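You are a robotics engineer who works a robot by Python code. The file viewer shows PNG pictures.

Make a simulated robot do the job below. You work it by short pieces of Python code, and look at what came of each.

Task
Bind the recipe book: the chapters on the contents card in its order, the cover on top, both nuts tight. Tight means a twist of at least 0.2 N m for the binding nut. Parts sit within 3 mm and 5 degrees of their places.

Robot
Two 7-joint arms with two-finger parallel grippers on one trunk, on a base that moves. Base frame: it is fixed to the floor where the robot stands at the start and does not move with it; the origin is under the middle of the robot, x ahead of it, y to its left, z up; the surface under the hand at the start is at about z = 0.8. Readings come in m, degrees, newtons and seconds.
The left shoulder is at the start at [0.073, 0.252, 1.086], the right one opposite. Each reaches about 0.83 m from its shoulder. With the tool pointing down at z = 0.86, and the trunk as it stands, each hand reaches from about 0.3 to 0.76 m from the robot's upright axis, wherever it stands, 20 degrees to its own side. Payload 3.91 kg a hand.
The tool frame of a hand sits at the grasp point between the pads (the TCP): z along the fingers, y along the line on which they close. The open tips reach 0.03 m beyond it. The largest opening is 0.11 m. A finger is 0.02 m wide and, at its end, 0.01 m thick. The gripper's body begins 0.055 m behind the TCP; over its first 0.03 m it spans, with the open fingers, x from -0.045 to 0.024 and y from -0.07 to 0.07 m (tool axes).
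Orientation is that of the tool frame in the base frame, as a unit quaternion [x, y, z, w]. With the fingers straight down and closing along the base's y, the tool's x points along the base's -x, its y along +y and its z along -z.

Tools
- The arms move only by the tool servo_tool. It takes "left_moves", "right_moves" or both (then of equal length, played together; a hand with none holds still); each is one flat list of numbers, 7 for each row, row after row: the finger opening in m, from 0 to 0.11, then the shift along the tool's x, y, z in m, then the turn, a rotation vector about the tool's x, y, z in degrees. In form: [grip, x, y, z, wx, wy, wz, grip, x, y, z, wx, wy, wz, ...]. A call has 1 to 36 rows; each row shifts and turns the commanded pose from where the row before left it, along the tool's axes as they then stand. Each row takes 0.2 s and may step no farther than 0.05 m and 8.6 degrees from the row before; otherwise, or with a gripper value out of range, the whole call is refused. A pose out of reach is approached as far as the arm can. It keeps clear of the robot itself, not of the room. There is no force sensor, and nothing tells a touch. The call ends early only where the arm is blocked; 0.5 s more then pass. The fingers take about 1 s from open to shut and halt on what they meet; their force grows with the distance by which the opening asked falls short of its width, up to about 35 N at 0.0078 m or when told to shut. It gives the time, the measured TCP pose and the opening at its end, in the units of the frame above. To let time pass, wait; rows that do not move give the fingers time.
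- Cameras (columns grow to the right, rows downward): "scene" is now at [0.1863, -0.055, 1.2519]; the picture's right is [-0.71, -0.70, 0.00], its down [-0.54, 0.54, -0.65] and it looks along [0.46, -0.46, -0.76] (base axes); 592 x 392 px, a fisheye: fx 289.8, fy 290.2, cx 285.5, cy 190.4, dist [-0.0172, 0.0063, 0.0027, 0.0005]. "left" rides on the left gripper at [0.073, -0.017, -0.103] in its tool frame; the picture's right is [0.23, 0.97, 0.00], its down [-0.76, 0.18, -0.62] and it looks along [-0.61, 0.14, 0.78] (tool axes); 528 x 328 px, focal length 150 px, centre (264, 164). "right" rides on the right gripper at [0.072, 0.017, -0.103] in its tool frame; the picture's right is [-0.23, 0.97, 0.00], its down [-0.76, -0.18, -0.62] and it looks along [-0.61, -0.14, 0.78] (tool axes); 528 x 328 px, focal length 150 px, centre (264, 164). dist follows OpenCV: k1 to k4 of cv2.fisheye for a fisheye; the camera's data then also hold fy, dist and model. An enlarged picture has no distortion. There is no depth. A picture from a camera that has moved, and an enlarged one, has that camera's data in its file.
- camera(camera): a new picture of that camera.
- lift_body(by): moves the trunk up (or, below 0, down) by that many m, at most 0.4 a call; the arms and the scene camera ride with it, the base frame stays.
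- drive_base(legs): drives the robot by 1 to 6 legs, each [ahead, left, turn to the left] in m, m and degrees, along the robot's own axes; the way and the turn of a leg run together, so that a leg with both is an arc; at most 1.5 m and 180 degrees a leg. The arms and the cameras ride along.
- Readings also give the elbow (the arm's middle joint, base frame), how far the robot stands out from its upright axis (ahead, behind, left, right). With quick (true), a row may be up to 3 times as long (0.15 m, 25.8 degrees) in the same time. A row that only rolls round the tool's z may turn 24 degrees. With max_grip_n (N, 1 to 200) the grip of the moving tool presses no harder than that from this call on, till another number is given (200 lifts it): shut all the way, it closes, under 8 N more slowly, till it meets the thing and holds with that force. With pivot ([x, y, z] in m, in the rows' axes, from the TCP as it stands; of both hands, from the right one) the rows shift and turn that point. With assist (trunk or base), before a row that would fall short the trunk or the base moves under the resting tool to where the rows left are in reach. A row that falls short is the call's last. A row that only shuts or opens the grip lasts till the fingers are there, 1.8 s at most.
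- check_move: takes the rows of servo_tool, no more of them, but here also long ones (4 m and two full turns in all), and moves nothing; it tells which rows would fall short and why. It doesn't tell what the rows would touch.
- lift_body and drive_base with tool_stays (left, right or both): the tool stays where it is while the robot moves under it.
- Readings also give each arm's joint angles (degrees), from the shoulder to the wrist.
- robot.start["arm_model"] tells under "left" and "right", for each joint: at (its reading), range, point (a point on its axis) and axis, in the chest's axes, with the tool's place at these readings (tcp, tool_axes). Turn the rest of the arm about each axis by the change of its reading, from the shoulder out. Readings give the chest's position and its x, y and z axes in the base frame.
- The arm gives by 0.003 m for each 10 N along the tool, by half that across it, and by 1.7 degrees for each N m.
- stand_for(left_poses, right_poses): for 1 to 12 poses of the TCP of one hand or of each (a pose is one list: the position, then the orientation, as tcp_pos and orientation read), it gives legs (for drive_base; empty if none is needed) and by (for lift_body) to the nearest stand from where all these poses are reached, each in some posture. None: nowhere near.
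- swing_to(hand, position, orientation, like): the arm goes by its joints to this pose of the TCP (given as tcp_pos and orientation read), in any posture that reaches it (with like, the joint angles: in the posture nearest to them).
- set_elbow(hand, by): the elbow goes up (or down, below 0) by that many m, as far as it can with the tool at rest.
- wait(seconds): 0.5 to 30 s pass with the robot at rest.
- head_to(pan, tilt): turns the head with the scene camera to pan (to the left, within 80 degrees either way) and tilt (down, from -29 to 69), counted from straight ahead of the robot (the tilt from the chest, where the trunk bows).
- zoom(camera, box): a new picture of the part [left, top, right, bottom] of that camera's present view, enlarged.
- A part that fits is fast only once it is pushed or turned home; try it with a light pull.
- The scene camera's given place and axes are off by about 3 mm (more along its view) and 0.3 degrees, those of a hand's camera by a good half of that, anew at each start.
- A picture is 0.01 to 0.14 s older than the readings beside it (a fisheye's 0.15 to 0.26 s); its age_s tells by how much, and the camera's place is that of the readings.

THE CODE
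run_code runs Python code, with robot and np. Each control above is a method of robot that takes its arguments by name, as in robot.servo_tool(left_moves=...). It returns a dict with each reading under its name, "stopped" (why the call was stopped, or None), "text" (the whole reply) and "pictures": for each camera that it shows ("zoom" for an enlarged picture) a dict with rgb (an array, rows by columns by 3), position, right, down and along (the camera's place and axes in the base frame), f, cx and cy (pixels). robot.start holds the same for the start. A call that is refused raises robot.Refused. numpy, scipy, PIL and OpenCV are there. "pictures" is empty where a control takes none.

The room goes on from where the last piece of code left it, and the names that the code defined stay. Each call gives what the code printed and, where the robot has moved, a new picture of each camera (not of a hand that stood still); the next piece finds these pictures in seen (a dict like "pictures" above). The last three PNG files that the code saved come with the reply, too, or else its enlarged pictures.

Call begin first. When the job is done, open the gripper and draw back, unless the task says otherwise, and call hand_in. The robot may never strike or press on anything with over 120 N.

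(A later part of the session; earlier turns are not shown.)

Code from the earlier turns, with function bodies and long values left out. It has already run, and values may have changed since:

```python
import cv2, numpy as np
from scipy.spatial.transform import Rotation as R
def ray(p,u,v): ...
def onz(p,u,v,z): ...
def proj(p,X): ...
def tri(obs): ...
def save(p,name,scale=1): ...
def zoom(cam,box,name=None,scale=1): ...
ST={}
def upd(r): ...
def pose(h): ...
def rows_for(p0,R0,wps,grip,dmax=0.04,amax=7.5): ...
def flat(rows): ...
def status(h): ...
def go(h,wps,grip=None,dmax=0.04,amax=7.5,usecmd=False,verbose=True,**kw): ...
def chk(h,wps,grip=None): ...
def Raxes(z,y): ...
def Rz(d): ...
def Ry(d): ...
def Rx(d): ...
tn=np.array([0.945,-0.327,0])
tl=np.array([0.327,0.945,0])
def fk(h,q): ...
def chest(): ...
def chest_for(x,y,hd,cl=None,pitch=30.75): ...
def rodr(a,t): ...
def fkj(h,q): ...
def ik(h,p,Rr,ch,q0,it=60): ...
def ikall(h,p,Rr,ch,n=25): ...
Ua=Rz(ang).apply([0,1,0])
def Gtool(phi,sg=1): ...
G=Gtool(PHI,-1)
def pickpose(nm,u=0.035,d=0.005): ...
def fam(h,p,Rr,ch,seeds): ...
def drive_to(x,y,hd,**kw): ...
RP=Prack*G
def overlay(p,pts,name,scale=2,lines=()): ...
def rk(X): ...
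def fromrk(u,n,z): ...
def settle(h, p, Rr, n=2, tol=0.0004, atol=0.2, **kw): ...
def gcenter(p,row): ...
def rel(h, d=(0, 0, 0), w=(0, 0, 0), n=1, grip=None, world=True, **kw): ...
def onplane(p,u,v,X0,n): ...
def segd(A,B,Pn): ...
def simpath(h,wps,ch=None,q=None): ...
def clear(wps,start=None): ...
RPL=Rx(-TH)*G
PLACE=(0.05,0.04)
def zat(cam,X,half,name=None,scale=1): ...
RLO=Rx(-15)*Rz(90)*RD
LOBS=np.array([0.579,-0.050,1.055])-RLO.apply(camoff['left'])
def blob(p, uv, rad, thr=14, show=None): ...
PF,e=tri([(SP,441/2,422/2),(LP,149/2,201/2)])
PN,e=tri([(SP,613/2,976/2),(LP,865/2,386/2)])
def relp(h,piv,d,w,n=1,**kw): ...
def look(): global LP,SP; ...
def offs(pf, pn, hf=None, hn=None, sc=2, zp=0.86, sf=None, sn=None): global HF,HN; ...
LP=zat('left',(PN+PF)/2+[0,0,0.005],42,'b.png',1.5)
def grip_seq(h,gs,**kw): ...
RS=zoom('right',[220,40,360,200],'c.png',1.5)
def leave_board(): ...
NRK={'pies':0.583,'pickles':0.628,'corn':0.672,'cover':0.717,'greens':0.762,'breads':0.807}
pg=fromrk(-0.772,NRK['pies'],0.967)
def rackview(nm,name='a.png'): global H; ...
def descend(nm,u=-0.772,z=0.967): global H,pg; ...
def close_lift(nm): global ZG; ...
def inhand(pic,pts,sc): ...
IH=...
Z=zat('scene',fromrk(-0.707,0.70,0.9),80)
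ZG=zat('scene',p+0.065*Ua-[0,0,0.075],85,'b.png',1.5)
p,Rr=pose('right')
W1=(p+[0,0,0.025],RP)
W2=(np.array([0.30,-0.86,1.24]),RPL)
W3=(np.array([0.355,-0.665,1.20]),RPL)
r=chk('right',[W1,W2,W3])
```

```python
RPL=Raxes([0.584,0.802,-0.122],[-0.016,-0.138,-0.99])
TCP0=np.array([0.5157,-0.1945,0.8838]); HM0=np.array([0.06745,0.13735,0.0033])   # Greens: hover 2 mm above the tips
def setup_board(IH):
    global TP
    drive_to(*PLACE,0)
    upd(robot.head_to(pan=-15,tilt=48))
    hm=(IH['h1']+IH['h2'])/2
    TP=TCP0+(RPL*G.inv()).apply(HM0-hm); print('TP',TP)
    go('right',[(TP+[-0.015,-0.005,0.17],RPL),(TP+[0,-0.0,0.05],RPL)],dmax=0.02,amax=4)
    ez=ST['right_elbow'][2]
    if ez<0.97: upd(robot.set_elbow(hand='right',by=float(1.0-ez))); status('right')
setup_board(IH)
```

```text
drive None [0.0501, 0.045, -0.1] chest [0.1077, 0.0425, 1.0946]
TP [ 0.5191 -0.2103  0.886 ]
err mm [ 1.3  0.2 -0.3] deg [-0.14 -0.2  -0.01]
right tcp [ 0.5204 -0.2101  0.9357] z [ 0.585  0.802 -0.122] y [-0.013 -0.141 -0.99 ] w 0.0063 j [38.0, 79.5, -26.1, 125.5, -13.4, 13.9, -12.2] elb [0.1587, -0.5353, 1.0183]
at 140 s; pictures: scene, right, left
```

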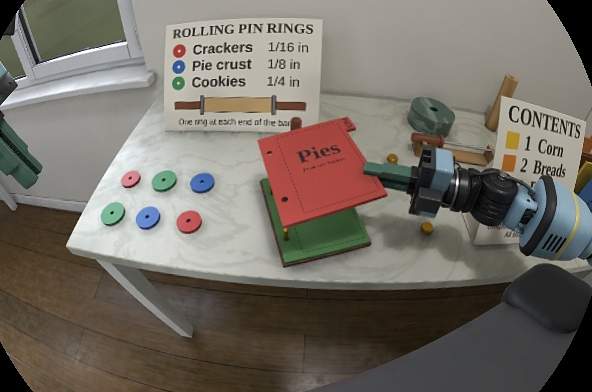

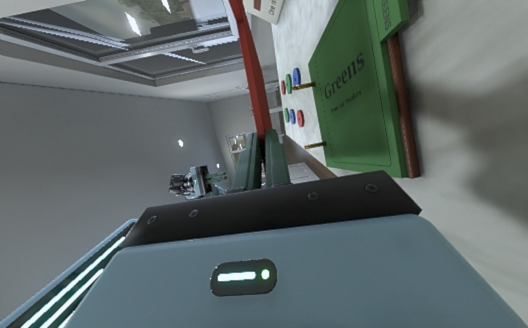

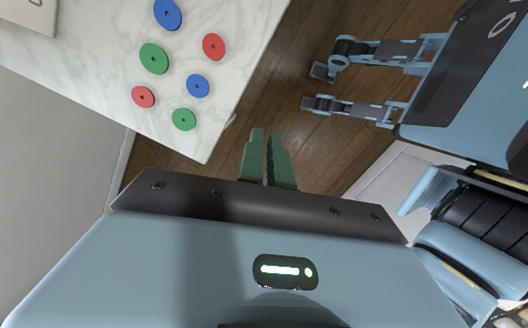

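```python
def bring_left():
    go('left',[(LOBS+[-0.02,0.10,0.10],RLO),(LOBS+[0,0.02,0.03],RLO),(LOBS,RLO)],grip=0.005)
def look2():
    global LP,RS
    LP=zat('left',(PN+PF)/2+[0,0,0.005],42,'b.png',2)
    RS=zoom('right',[240,60,340,165],'c.png',1.5)
go('right',[(TP+[0,0,0.010],RPL)],dmax=0.01)
bring_left(); look2()
```

```text
err mm [-1.2 -1.5  0. ] deg [0.27 0.27 0.06]
right tcp [ 0.5179 -0.2118  0.896 ] z [ 0.583  0.804 -0.121] y [-0.021 -0.134 -0.991] w 0.0063 j [32.9, 74.9, -25.3, 122.2, -14.3, 16.1, -17.1] elb [0.1557, -0.5269, 0.9878]
err mm [0.3 0.5 1. ] deg [-0.03  0.08 -0.01]
left tcp [ 0.5623 -0.0056  0.9376] z [-0.001 -0.259 -0.966] y [-1.     0.     0.001] w 0.006 j [129.9, 11.6, -95.4, 86.9, -76.9, 72.5, -15.9] elb [0.4531, 0.3294, 1.1314]
at 144 s; pictures: scene, right, left, b.png, c.png
```

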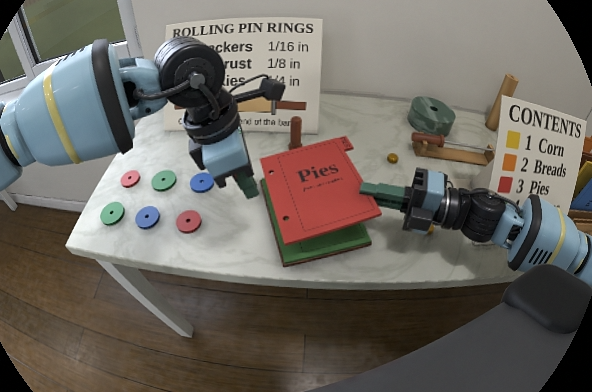

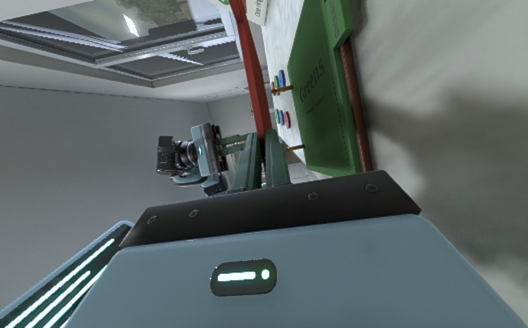

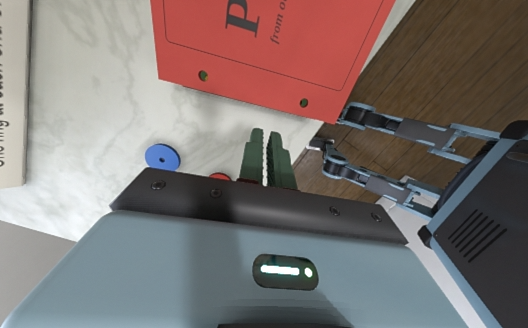

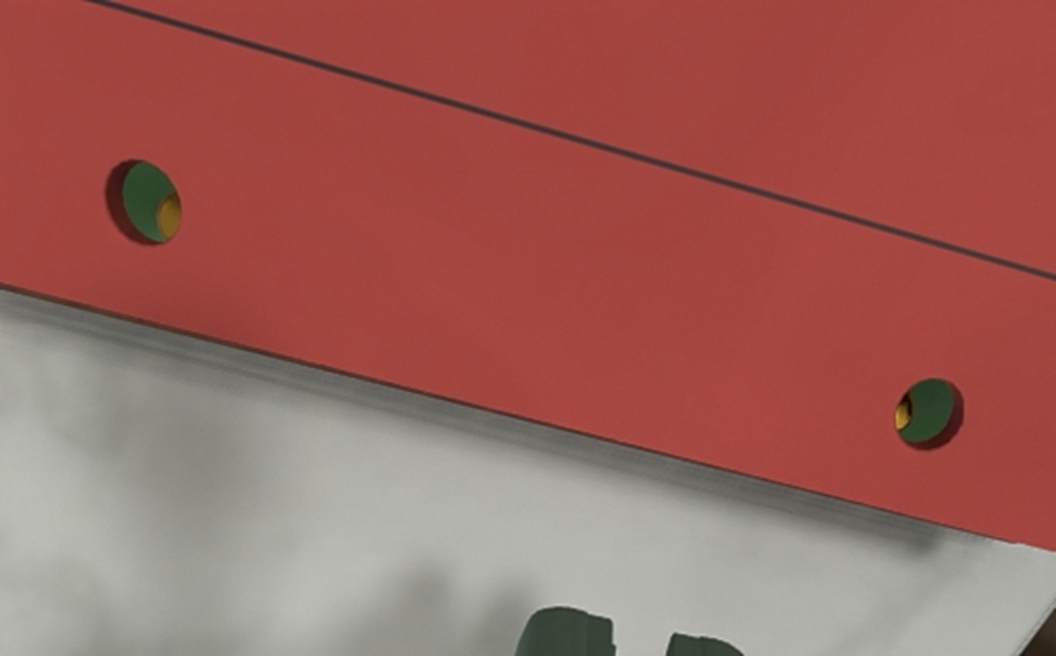

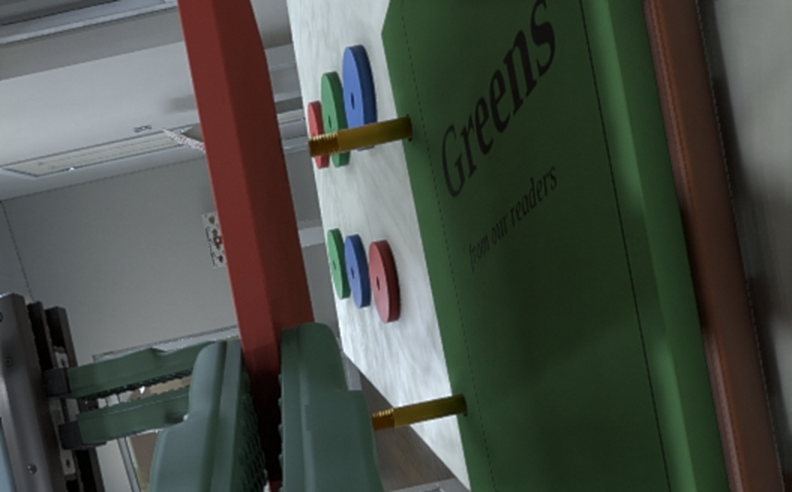

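```python
offs((178,217),(892,410),(143,202),(929,413))
rel('right',[0.0005,0.0008,-0.0085],n=3)
look2()
```

```text
holes px [142.9022 202.5461] [930.1586 414.6991] post spacing 0.1101 hole top above post top mm 18.2
need far [  0.6  -0.1 -18.2] near [  0.6   0.  -18.2] yaw -0.07
right moved mm [-0.1  0.1 -8.8] deg [-0.15  0.05 -0.  ] at [ 0.5182 -0.2115  0.8874] w 0.0063 stop None
at 145 s; pictures: scene, right, b.png, c.png
```

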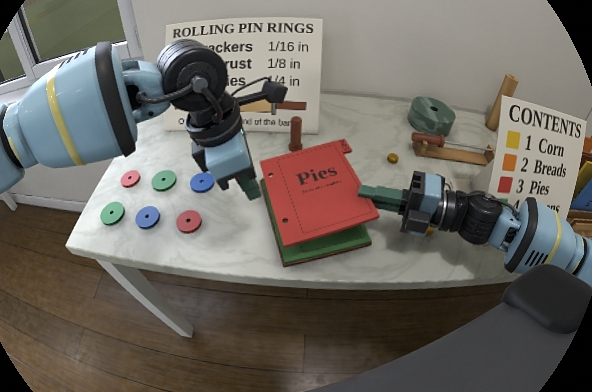

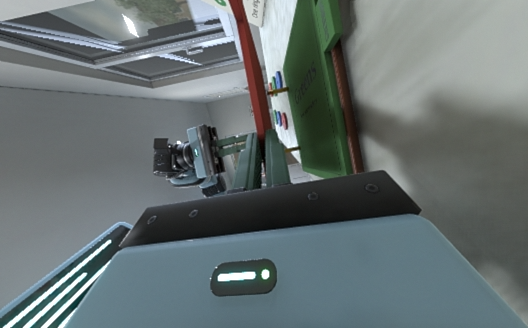

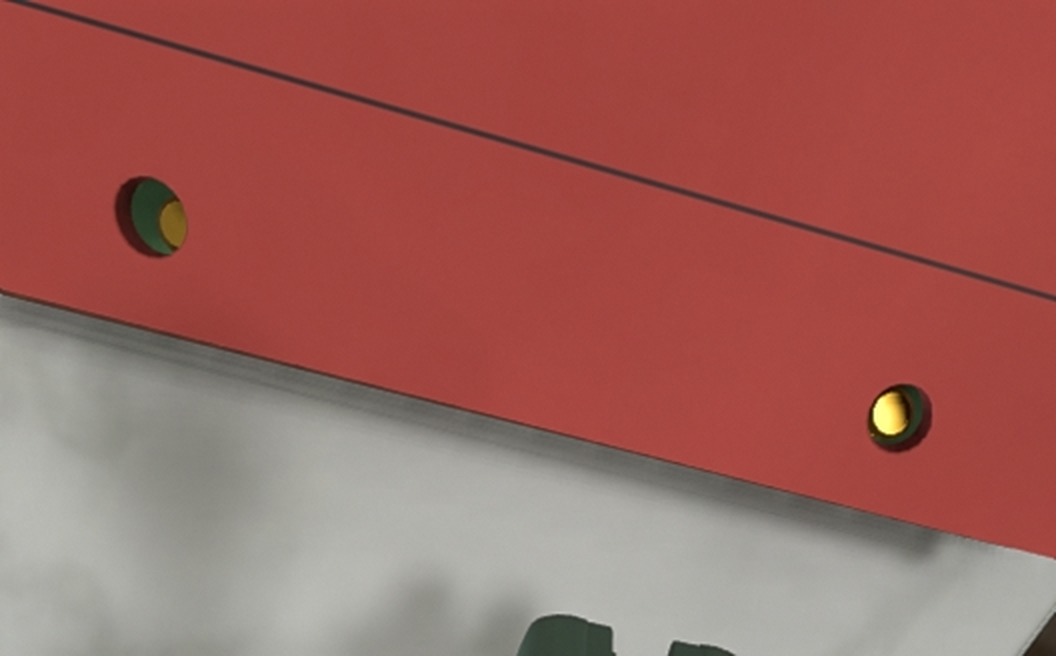

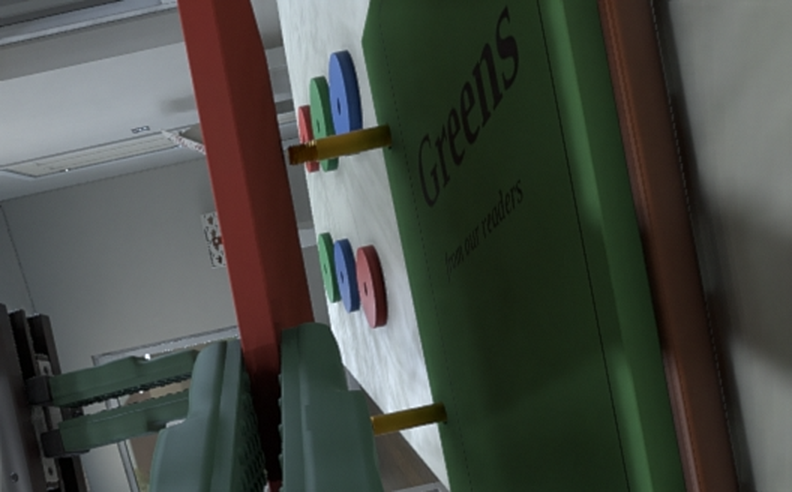

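```python
offs((181,225),(892,413),(151,216),(899,417))
rel('right',[-0.0009,0.0002,-0.002],n=1)
rel('right',[0,0,-0.009],n=4)
look2()
```

```text
holes px [150.398  217.0008] [899.5426 418.8259] post spacing 0.1097 hole top above post top mm 9.9
need far [-1.3 -0.4 -9.9] near [-1.4 -0.9 -9.9] yaw 0.26
right moved mm [-0.2  0.9 -1.1] deg [ 0.13 -0.13 -0.07] at [ 0.518  -0.2106  0.8863] w 0.0063 stop None
right moved mm [ 1.2  1.  -9.5] deg [ 0.07 -0.03 -0.02] at [ 0.5192 -0.2096  0.8768] w 0.0063 stop None
at 147 s; pictures: scene, right, b.png, c.png
```

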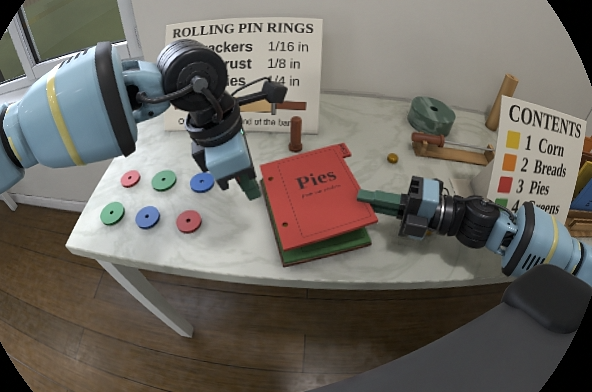

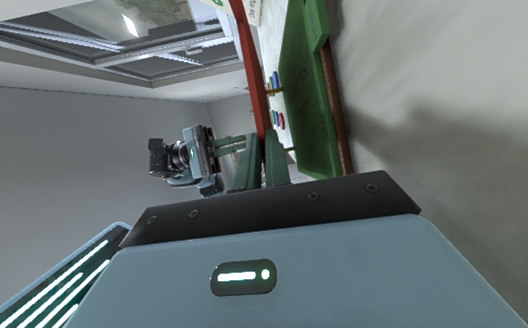

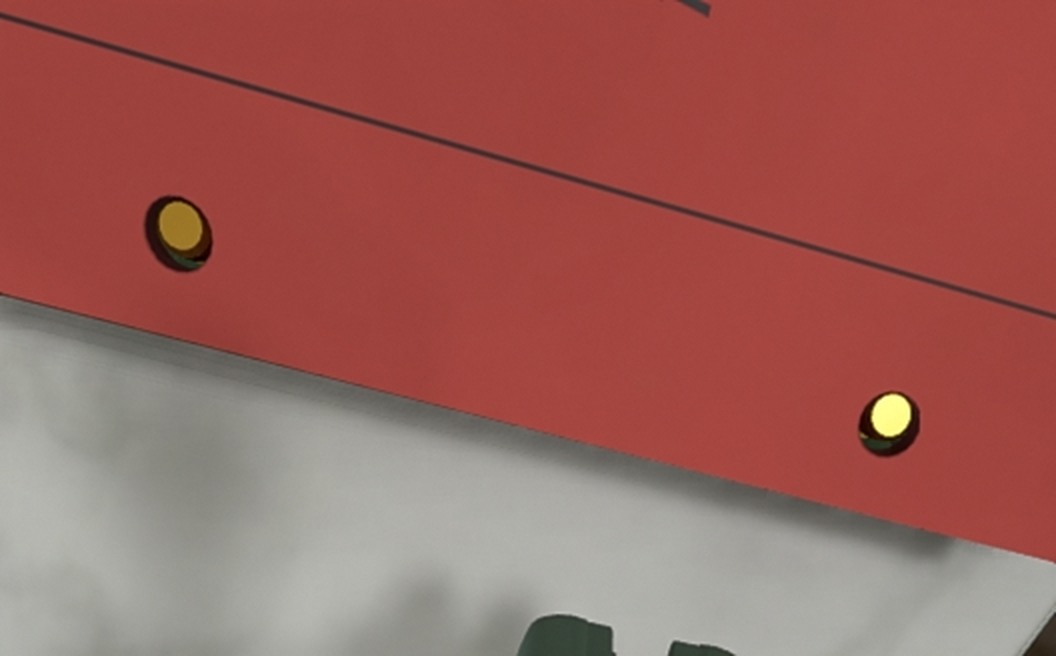

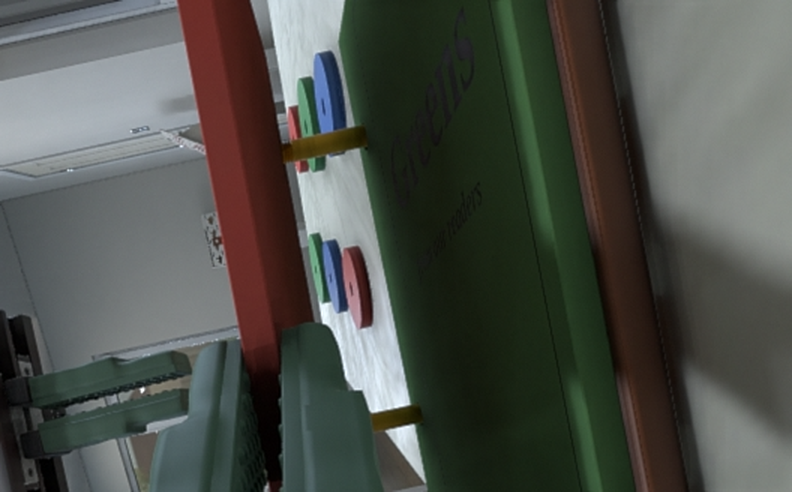

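```python
rel('right',[0,-0.0006,-0.0155],n=6)
LP=zat('left',(PN+PF)/2+[0,0,0.005],42,'b.png',1.2)
grip_seq('right',[0.010,0.010,0.014,0.018,0.022,0.026,0.030,0.034,0.038])
RS=zoom('right',[220,40,360,200],'c.png',1.5)
SW=zoom('scene',[245,130,445,290],'a.png',1.5)
```

```text
right moved mm [ -0.4  -1.6 -15.2] deg [-0.05  0.11  0.1 ] at [ 0.5188 -0.2112  0.8616] w 0.0063 stop None
right w 0.0379 at [0.5189, -0.211, 0.8614] None
at 150 s; pictures: scene, right, b.png, c.png, a.png
```

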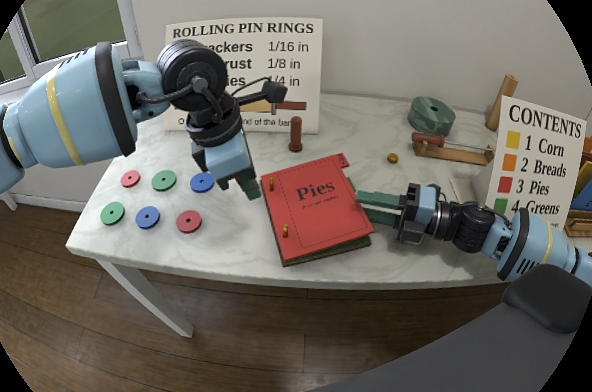

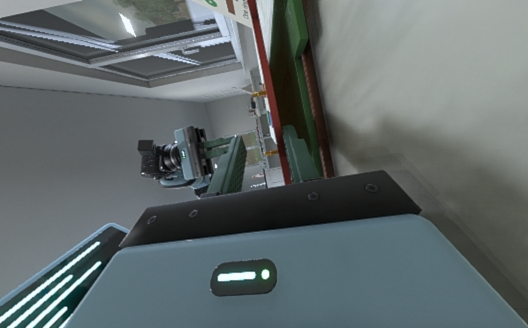

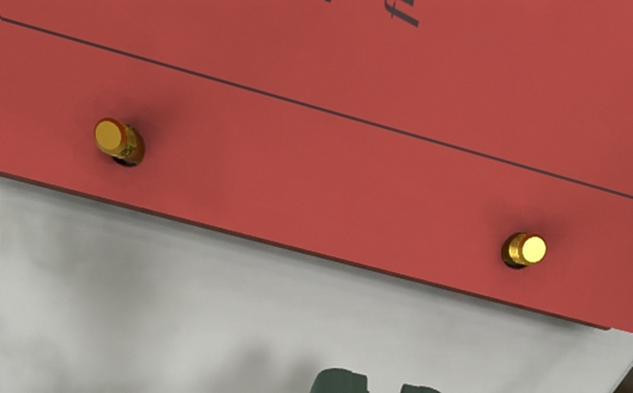

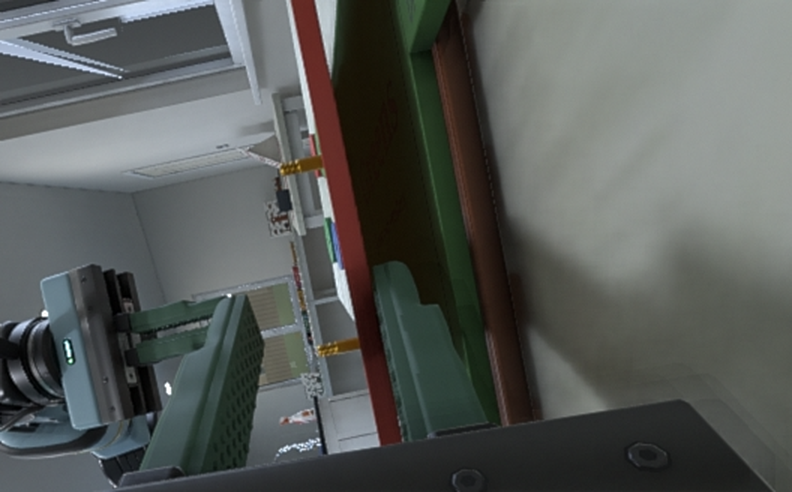

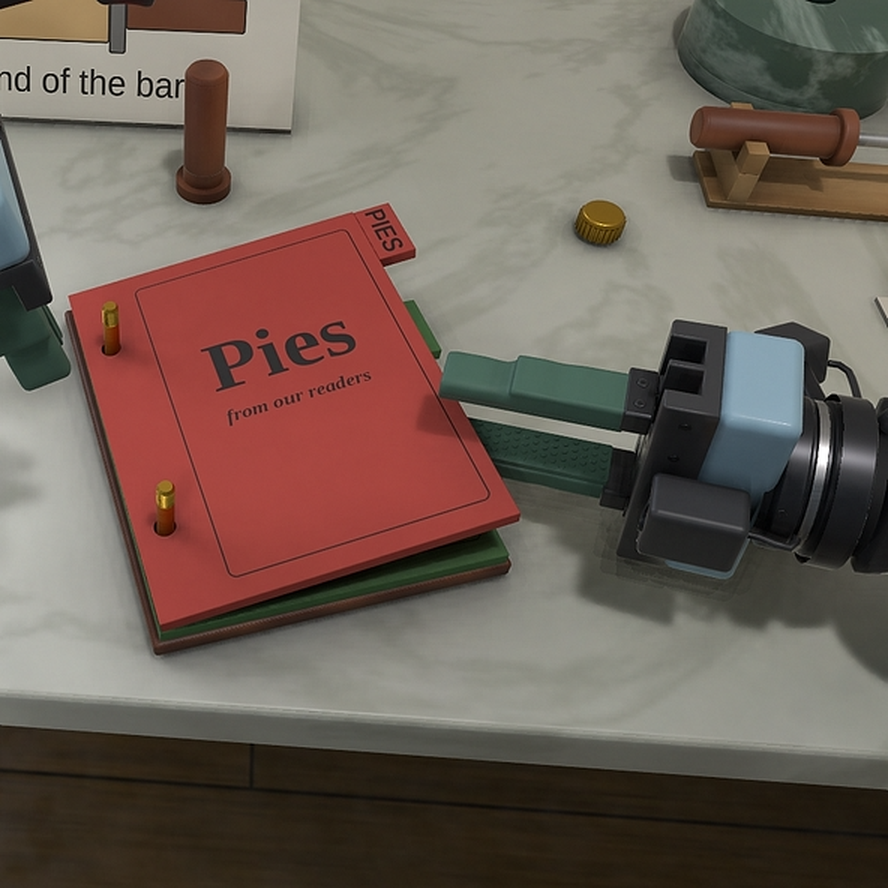

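```python
grip_seq('right',[0.042])
rel('right',[-0.052,-0.032,0.0],n=10)
leave_board()
SW=zoom('scene',[245,130,445,290],'a.png',1.5)
```

```text
right w 0.0423 at [0.519, -0.211, 0.8612] None
right moved mm [-54.  -31.2  -0.5] deg [ 0.08 -0.02  0.03] at [ 0.465  -0.2422  0.8607] w 0.0425 stop None
err mm [-0.1 -1.3  0.3] deg [0.09 0.25 0.14]
right tcp [ 0.4749 -0.2163  1.2003] z [ 0.582  0.804 -0.123] y [-0.02  -0.137 -0.99 ] w 0.0302 j [-31.4, 89.0, 92.4, 131.2, -50.3, 31.1, 68.6] elb [0.1455, -0.5426, 1.0966]
at 158 s; pictures: scene, right, left, a.png
```

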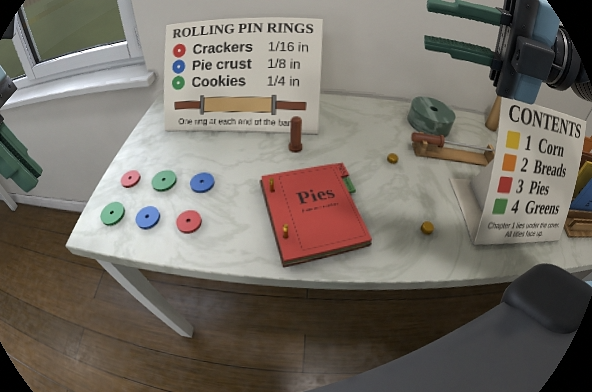

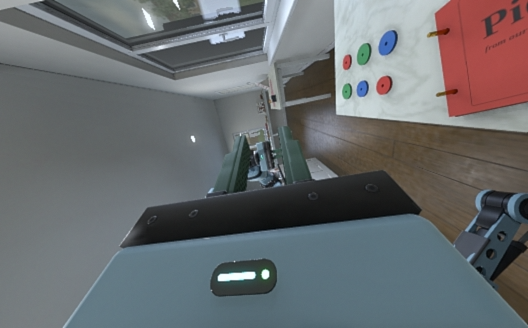

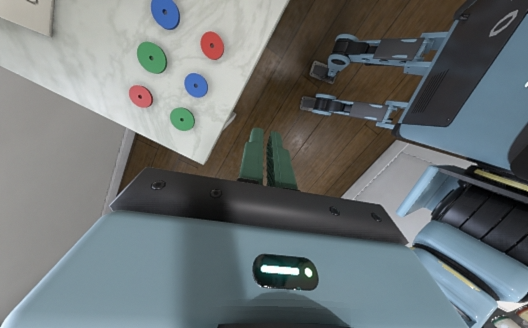

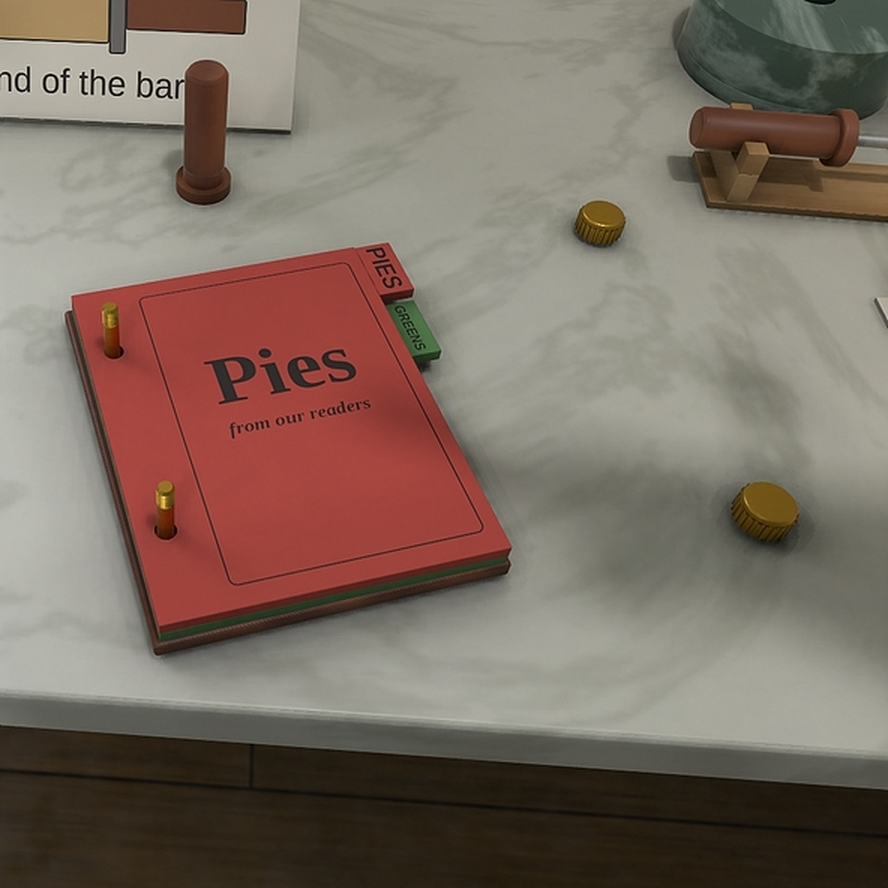

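```python
def to_rack(nm,l_,n_):
    global pg
    b=l_*tl+n_*tn
    drive_to(b[0],b[1],0)
    upd(robot.head_to(pan=-48,tilt=35))
    pg=fromrk(-0.772,NRK[nm],0.967)
    mid=fromrk(-0.772,min(NRK[nm],0.70),1.19)
    wps=[(np.array([0.34,-0.86,1.24]),RPL),(mid,RP),(pg+[0,0,0.15],RP),(pg+[0,0,0.085],RP)]
    r=chk('right',wps)
    if 'every row' in r['text']:
        go('right',wps,dmax=0.035,amax=6)
        rackview(nm)
to_rack('breads',-0.44,0.115)
```

```text
drive None [-0.0328, -0.4544, -0.3] chest [0.0215, -0.4531, 1.0955]
every row is in reach
err mm [-0.6  0.3  0.7] deg [0.04 0.13 0.12]
right tcp [ 0.4638 -1.0154  1.0527] z [ 0.209  0.534 -0.819] y [ 0.93  -0.368 -0.002] w 0.0302 j [-34.5, 105.0, 80.4, 62.9, -56.0, 97.8, -74.1] elb [0.1412, -1.0215, 1.1257]
at 171 s; pictures: scene, right, left, a.png
```

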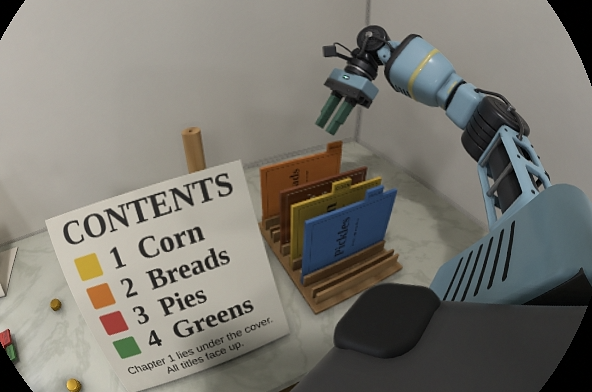

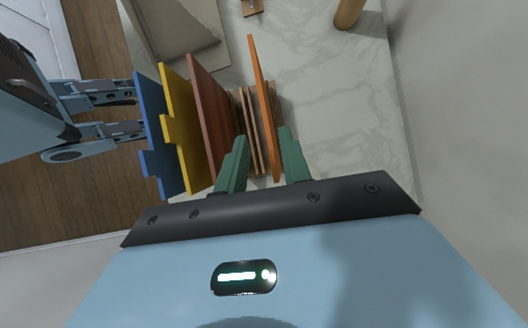

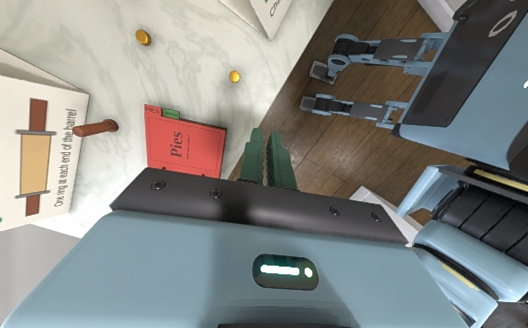

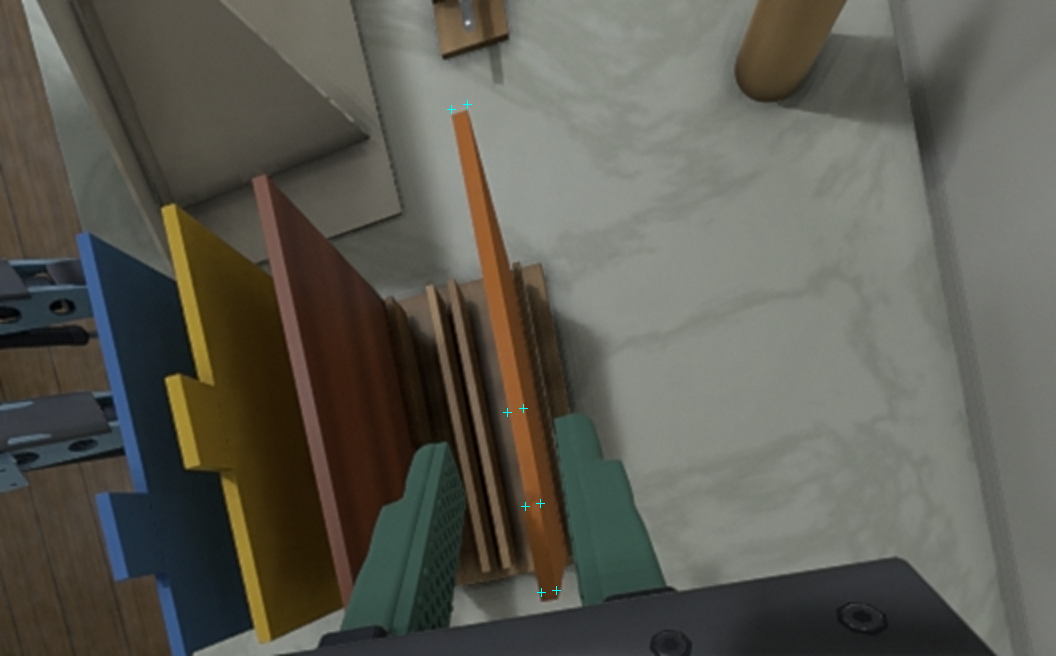

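```python
descend('breads',u=-0.774)
Z=zat('scene',pg+[0,0,0.02],50,'b.png',1.3)
```

```text
err mm [-0.7 -0.6 -1.7] deg [-0.05  0.07  0.09]
right tcp [ 0.4629 -1.0181  0.9653] z [ 0.21   0.533 -0.82 ] y [ 0.93  -0.368 -0.001] w 0.0302 j [-41.5, 101.6, 74.4, 67.3, -52.9, 86.8, -80.3] elb [0.1286, -1.0276, 1.1027]
at 173 s; pictures: scene, right, a.png, b.png
```

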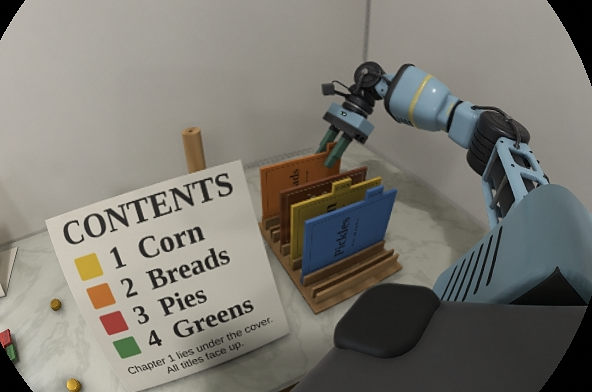

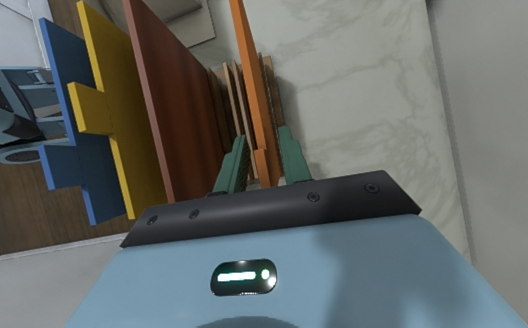

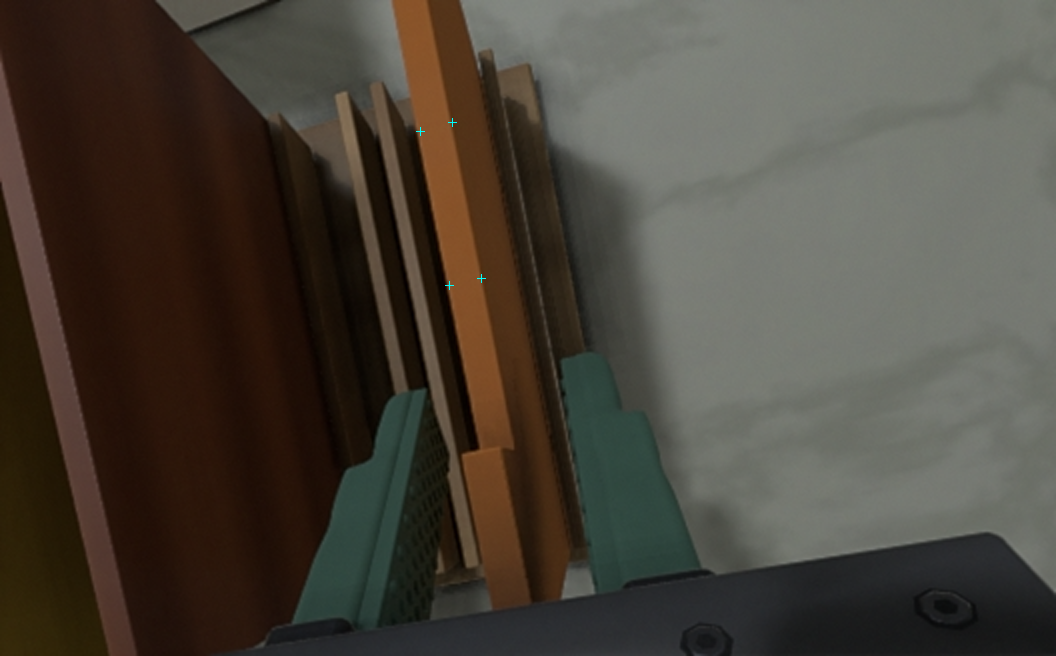

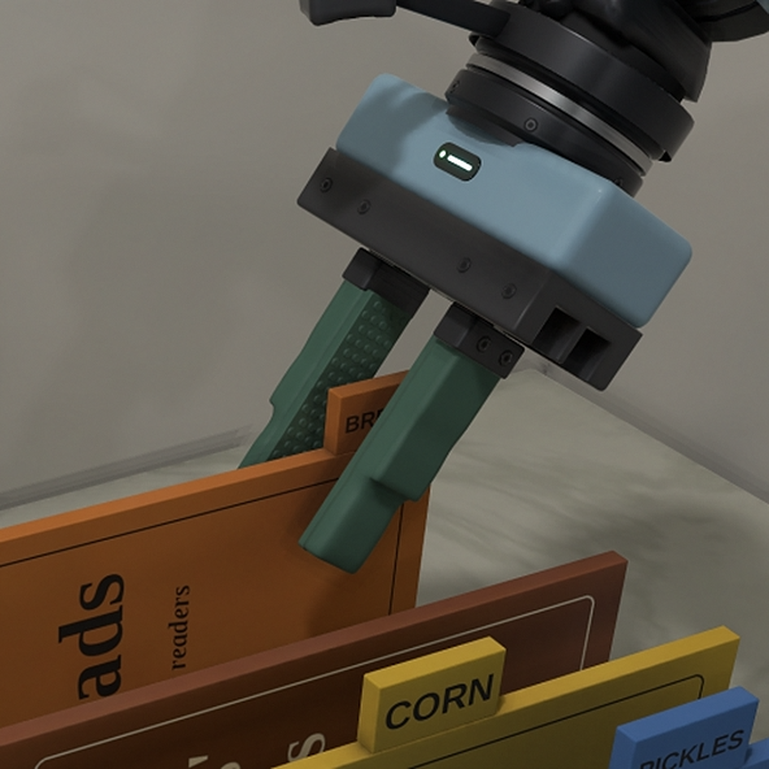

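```python
def close_test():
    global Z
    grip_seq('right',[0.012]); grip_seq('right',[0.0,0.0]); upd(robot.wait(seconds=0.6))
    print('w',ST['right_width'])
    Z=zat('scene',pose('right')[0],40,'a.png',1.2)
    rel('right',[0,0,0.015],n=6)
    Z=zat('scene',pose('right')[0],40,'b.png',1.2)
close_test()
```

```text
right w 0.0119 at [0.4641, -1.0174, 0.9647] None
right w 0.0065 at [0.4637, -1.0172, 0.9648] None
w 0.0065
right moved mm [-0.1 -1.4 14.8] deg [-0.38  0.31  0.08] at [ 0.4636 -1.0185  0.9796] w 0.0065 stop None
at 176 s; pictures: scene, right, a.png, b.png
```

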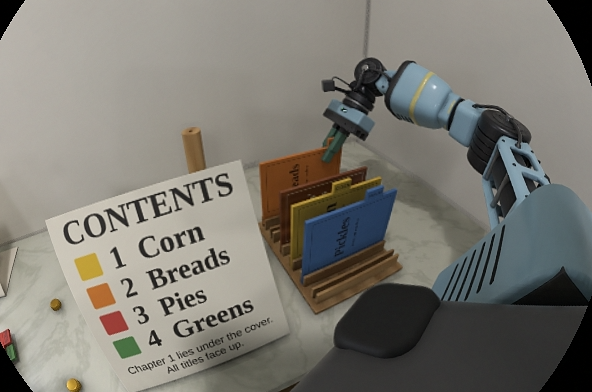

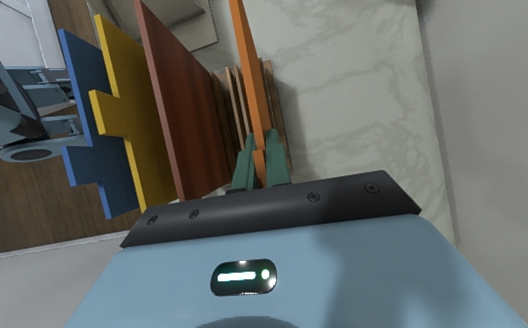

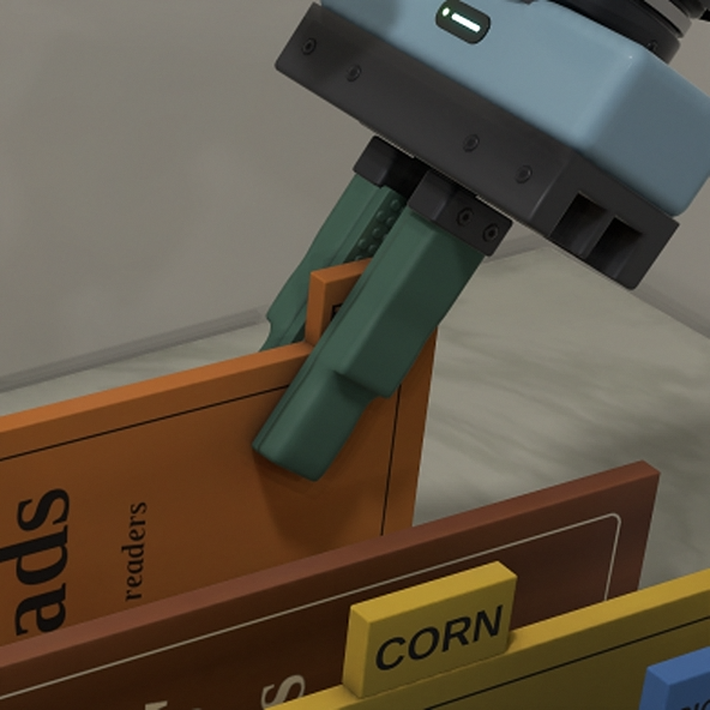

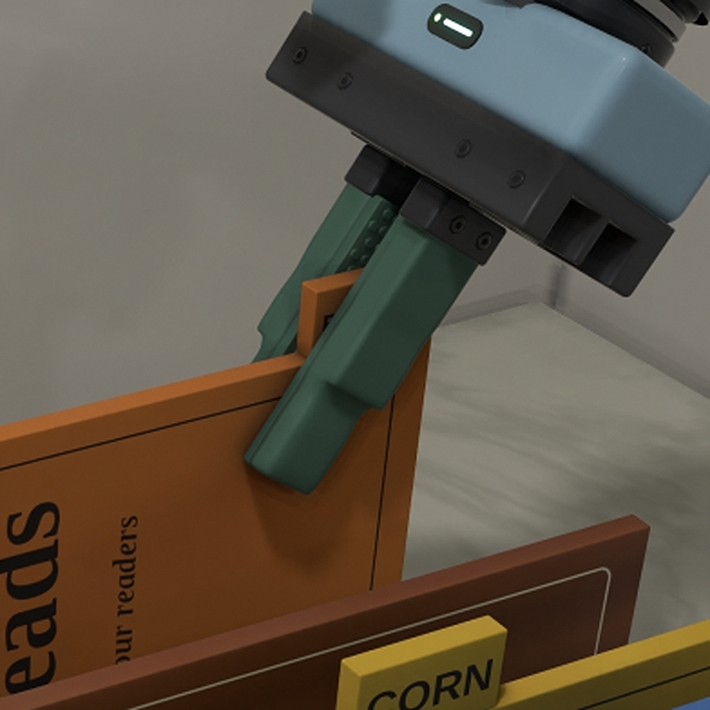

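```python
def lift_look(half=70,pan=-52):
    global ZG
    rel('right',[0,0,0.035],n=8)
    rel('right',[0,0,0.170],n=10)
    upd(robot.head_to(pan=pan,tilt=22))
    p,Rr=pose('right')
    ZG=zat('scene',p+0.065*Ua-[0,0,0.07],half,'b.png',1.5)
    status('right')
lift_look(65)
```

```text
right moved mm [-0.8  0.3 34.2] deg [ 0.69 -0.06 -0.23] at [ 0.4628 -1.0182  1.0138] w 0.0065 stop None
right moved mm [  1.2   2.4 170.9] deg [-0.18  0.01  0.08] at [ 0.464  -1.0158  1.1847] w 0.0065 stop None
right tcp [ 0.464  -1.0164  1.1844] z [ 0.211  0.535 -0.818] y [ 0.93  -0.368 -0.001] w 0.0065 j [-21.0, 119.2, 81.2, 40.8, -58.2, 114.9, -73.4] elb [0.1887, -0.9787, 1.193]
at 181 s; pictures: scene, right, b.png
```

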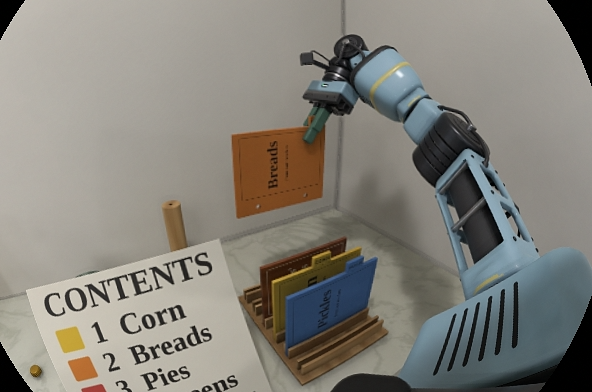

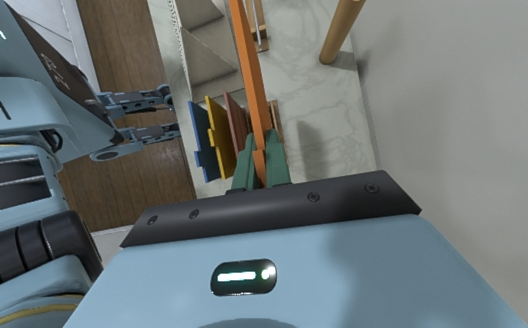

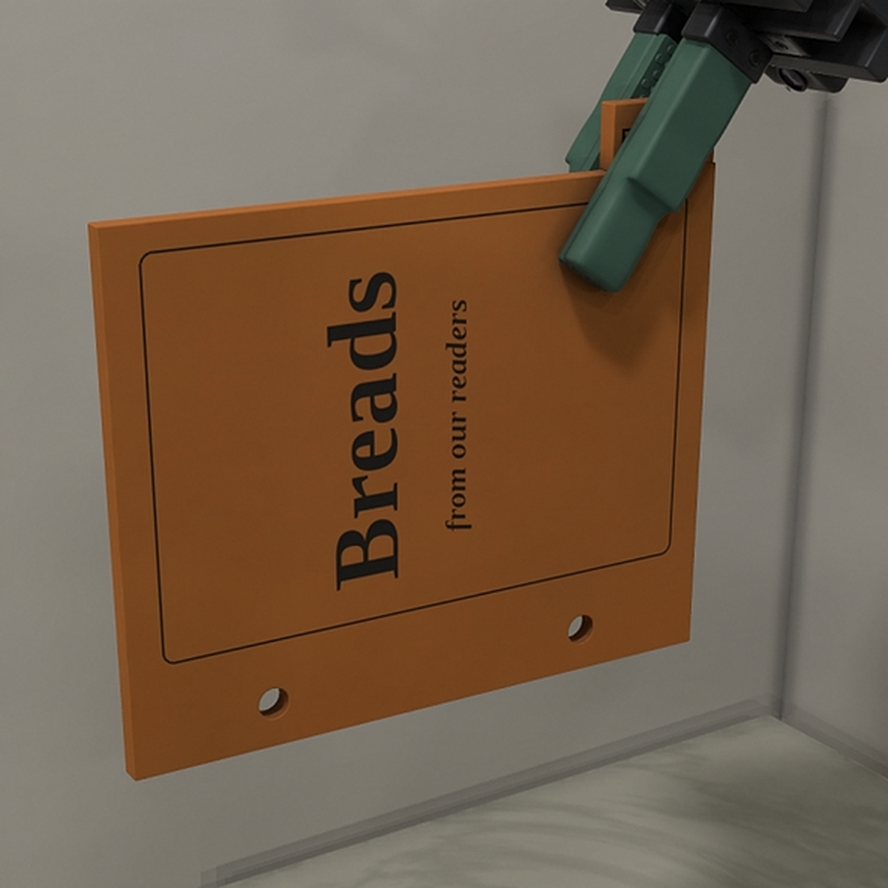

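```python
IH=inhand(ZG,dict(TL=(98,228),TR=(715,163),BL=(136,780),BR=(690,640),h1=(273,702),h2=(580,628)),1.5)
def slerp(A,B,t): return A*R.from_rotvec((A.inv()*B).as_rotvec()*t)
pagepts=np.array([[u,s_,0] for u in np.linspace(-0.037,0.167,9) for s_ in np.linspace(-0.03,0.155,8)])
W1=(0.70*tn-0.81*tl+[0,0,1.205],slerp(RP,RPL,0.12))
W2=(np.array([0.34,-0.88,1.24]),RPL)
W3=(np.array([0.385,-0.70,1.20]),RPL)
clear([W1,W2,W3]); r=chk('right',[W1,W2,W3])
```

```text
TL [170.5  -8.6   3.3]
TR [-30.   -9.1   3.3]
BL [170.4 151.    3.3]
BR [-30.1 150.8   3.3]
h1 [126.  136.8   3.3]
h2 [ 15.5 136.6   3.3]
card, rack clearance [(np.float64(0.083), np.float64(0.034)), (np.float64(0.057), np.float64(0.055)), (np.float64(0.105), np.float64(0.216))]
every row is in reach
at 181 s; pictures: scene
```

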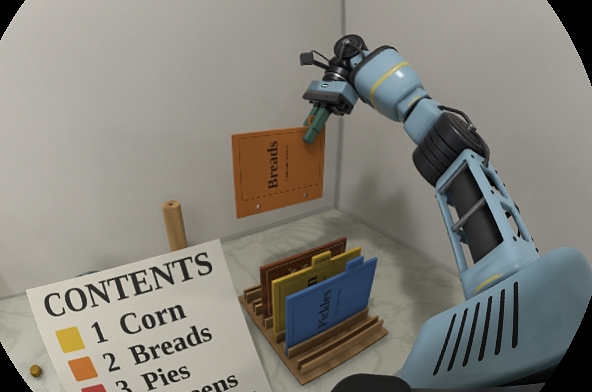

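```python
r=go('right',[W1,W2,W3],dmax=0.025,amax=4.5)
e=np.array(ST['right_elbow']); print('elbow n',e@tn,e[2])
if not r['stopped'] and e@tn<0.46 and e[2]>0.95:
    setup_board(IH)
```

```text
err mm [-0.7 -0.1 -0.1] deg [-0.09 -0.05 -0.02]
right tcp [ 0.3843 -0.7001  1.1999] z [ 0.585  0.802 -0.123] y [-0.016 -0.14  -0.99 ] w 0.0065 j [-15.5, 89.5, 76.0, 133.4, -54.3, 29.3, 72.5] elb [0.0611, -1.0389, 1.1]
elbow n 0.3974598 1.1
drive None [0.0458, 0.0412, 0.2] chest [0.1028, 0.0419, 1.0974]
TP [ 0.5124 -0.1938  0.8838]
err mm [-1.2 -1.1  0.7] deg [-0.22  0.08 -0.1 ]
right tcp [ 0.5112 -0.1949  0.9345] z [ 0.586  0.801 -0.126] y [-0.018 -0.142 -0.99 ] w 0.0065 j [-49.2, 97.5, 52.7, 127.6, 52.3, 16.0, -74.2] elb [0.1924, -0.5363, 1.082]
at 198 s; pictures: scene, right, left
```

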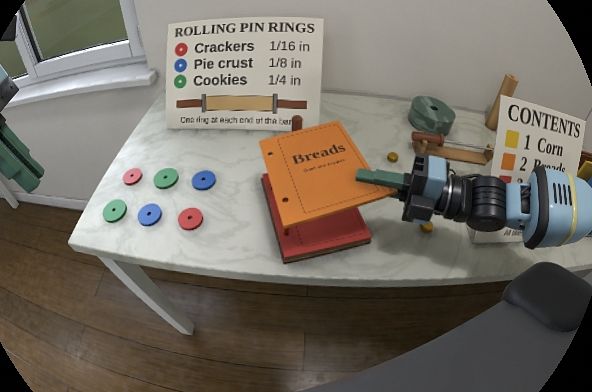

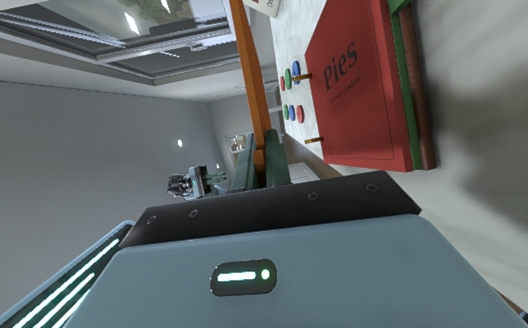

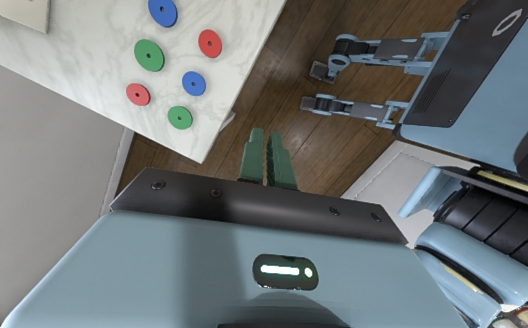

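```python
go('right',[(TP+[0,0,0.009],RPL)],dmax=0.01)
bring_left(); look2()
```

```text
err mm [ 0.9 -0.1 -1. ] deg [ 0.25 -0.04  0.42]
right tcp [ 0.5133 -0.1939  0.8918] z [ 0.578  0.807 -0.118] y [-0.015 -0.135 -0.991] w 0.0065 j [-51.8, 102.9, 46.3, 122.8, 61.2, 24.2, -86.4] elb [0.2181, -0.5307, 1.0811]
err mm [-0.5  1.6 -1.7] deg [0.05 0.04 0.32]
left tcp [ 0.5615 -0.0045  0.9349] z [ 0.001 -0.258 -0.966] y [-1.    -0.006  0.001] w 0.006 j [127.3, 11.4, -94.6, 86.1, -78.9, 72.9, -16.2] elb [0.4454, 0.3313, 1.1295]
at 202 s; pictures: scene, right, left, b.png, c.png
```

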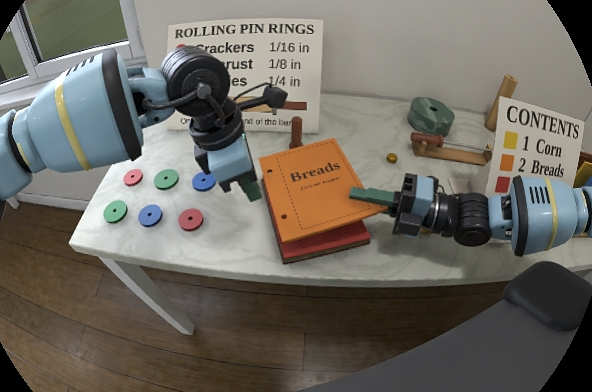

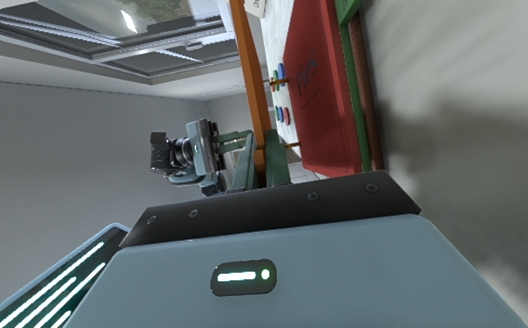

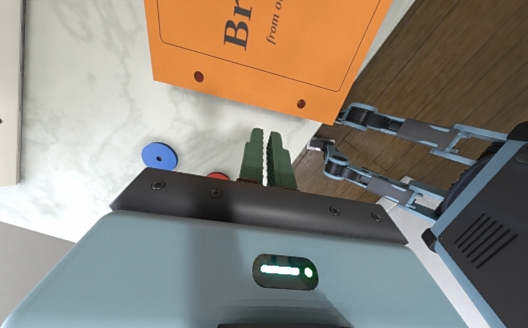

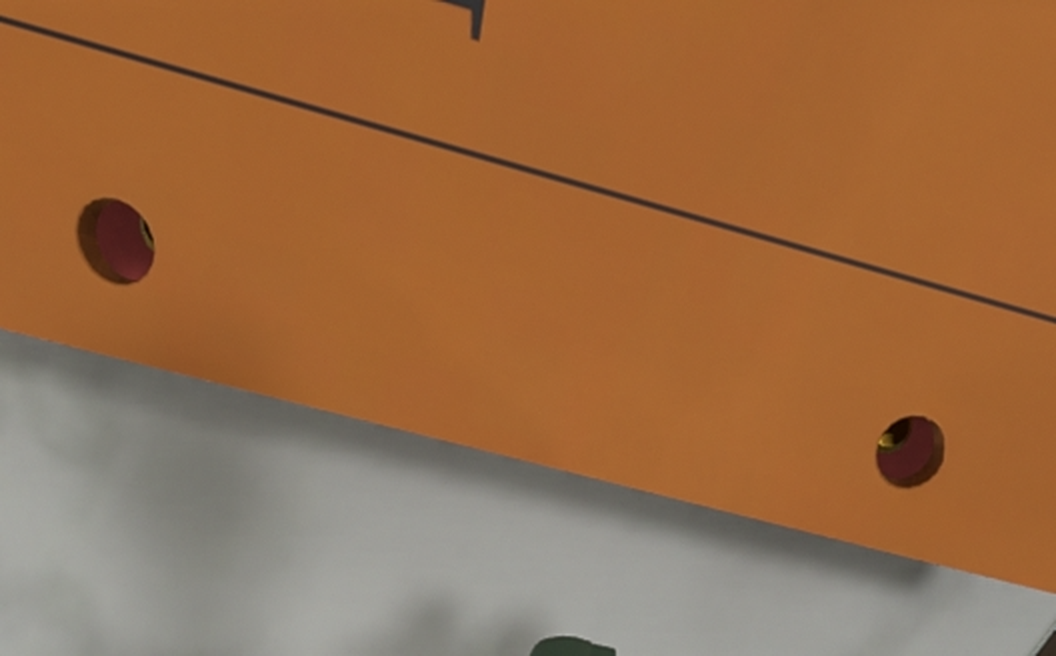

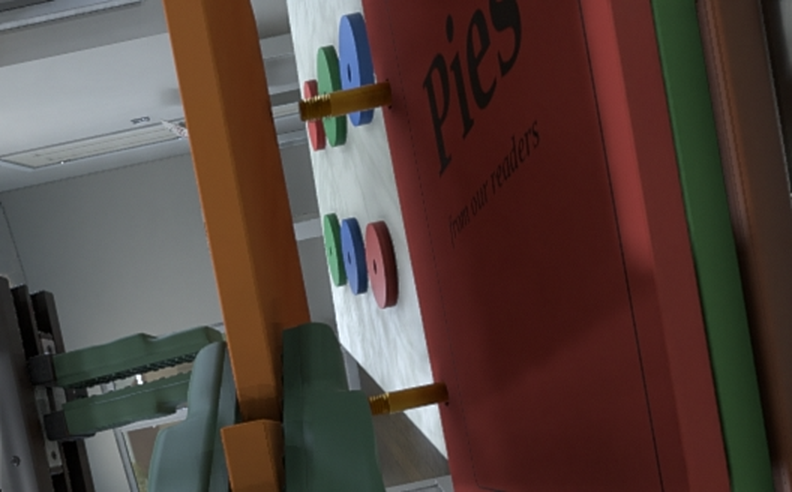

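```python
offs((172,222),(886,418),(116,240),(910,451))
rel('right',[-0.0015,-0.0038,-0.005],n=2)
look2()
```

```text
holes px [115.11   241.2651] [910.7253 452.5019] post spacing 0.1073 hole top above post top mm 20.7
need far [ -0.7  -4.8 -20.7] near [ -0.7  -4.4 -20.7] yaw -0.24
right moved mm [-0.2 -3.2 -5.8] deg [0. 0. 0.] at [ 0.5118 -0.1961  0.8858] w 0.0065 stop None
at 203 s; pictures: scene, right, b.png, c.png
```

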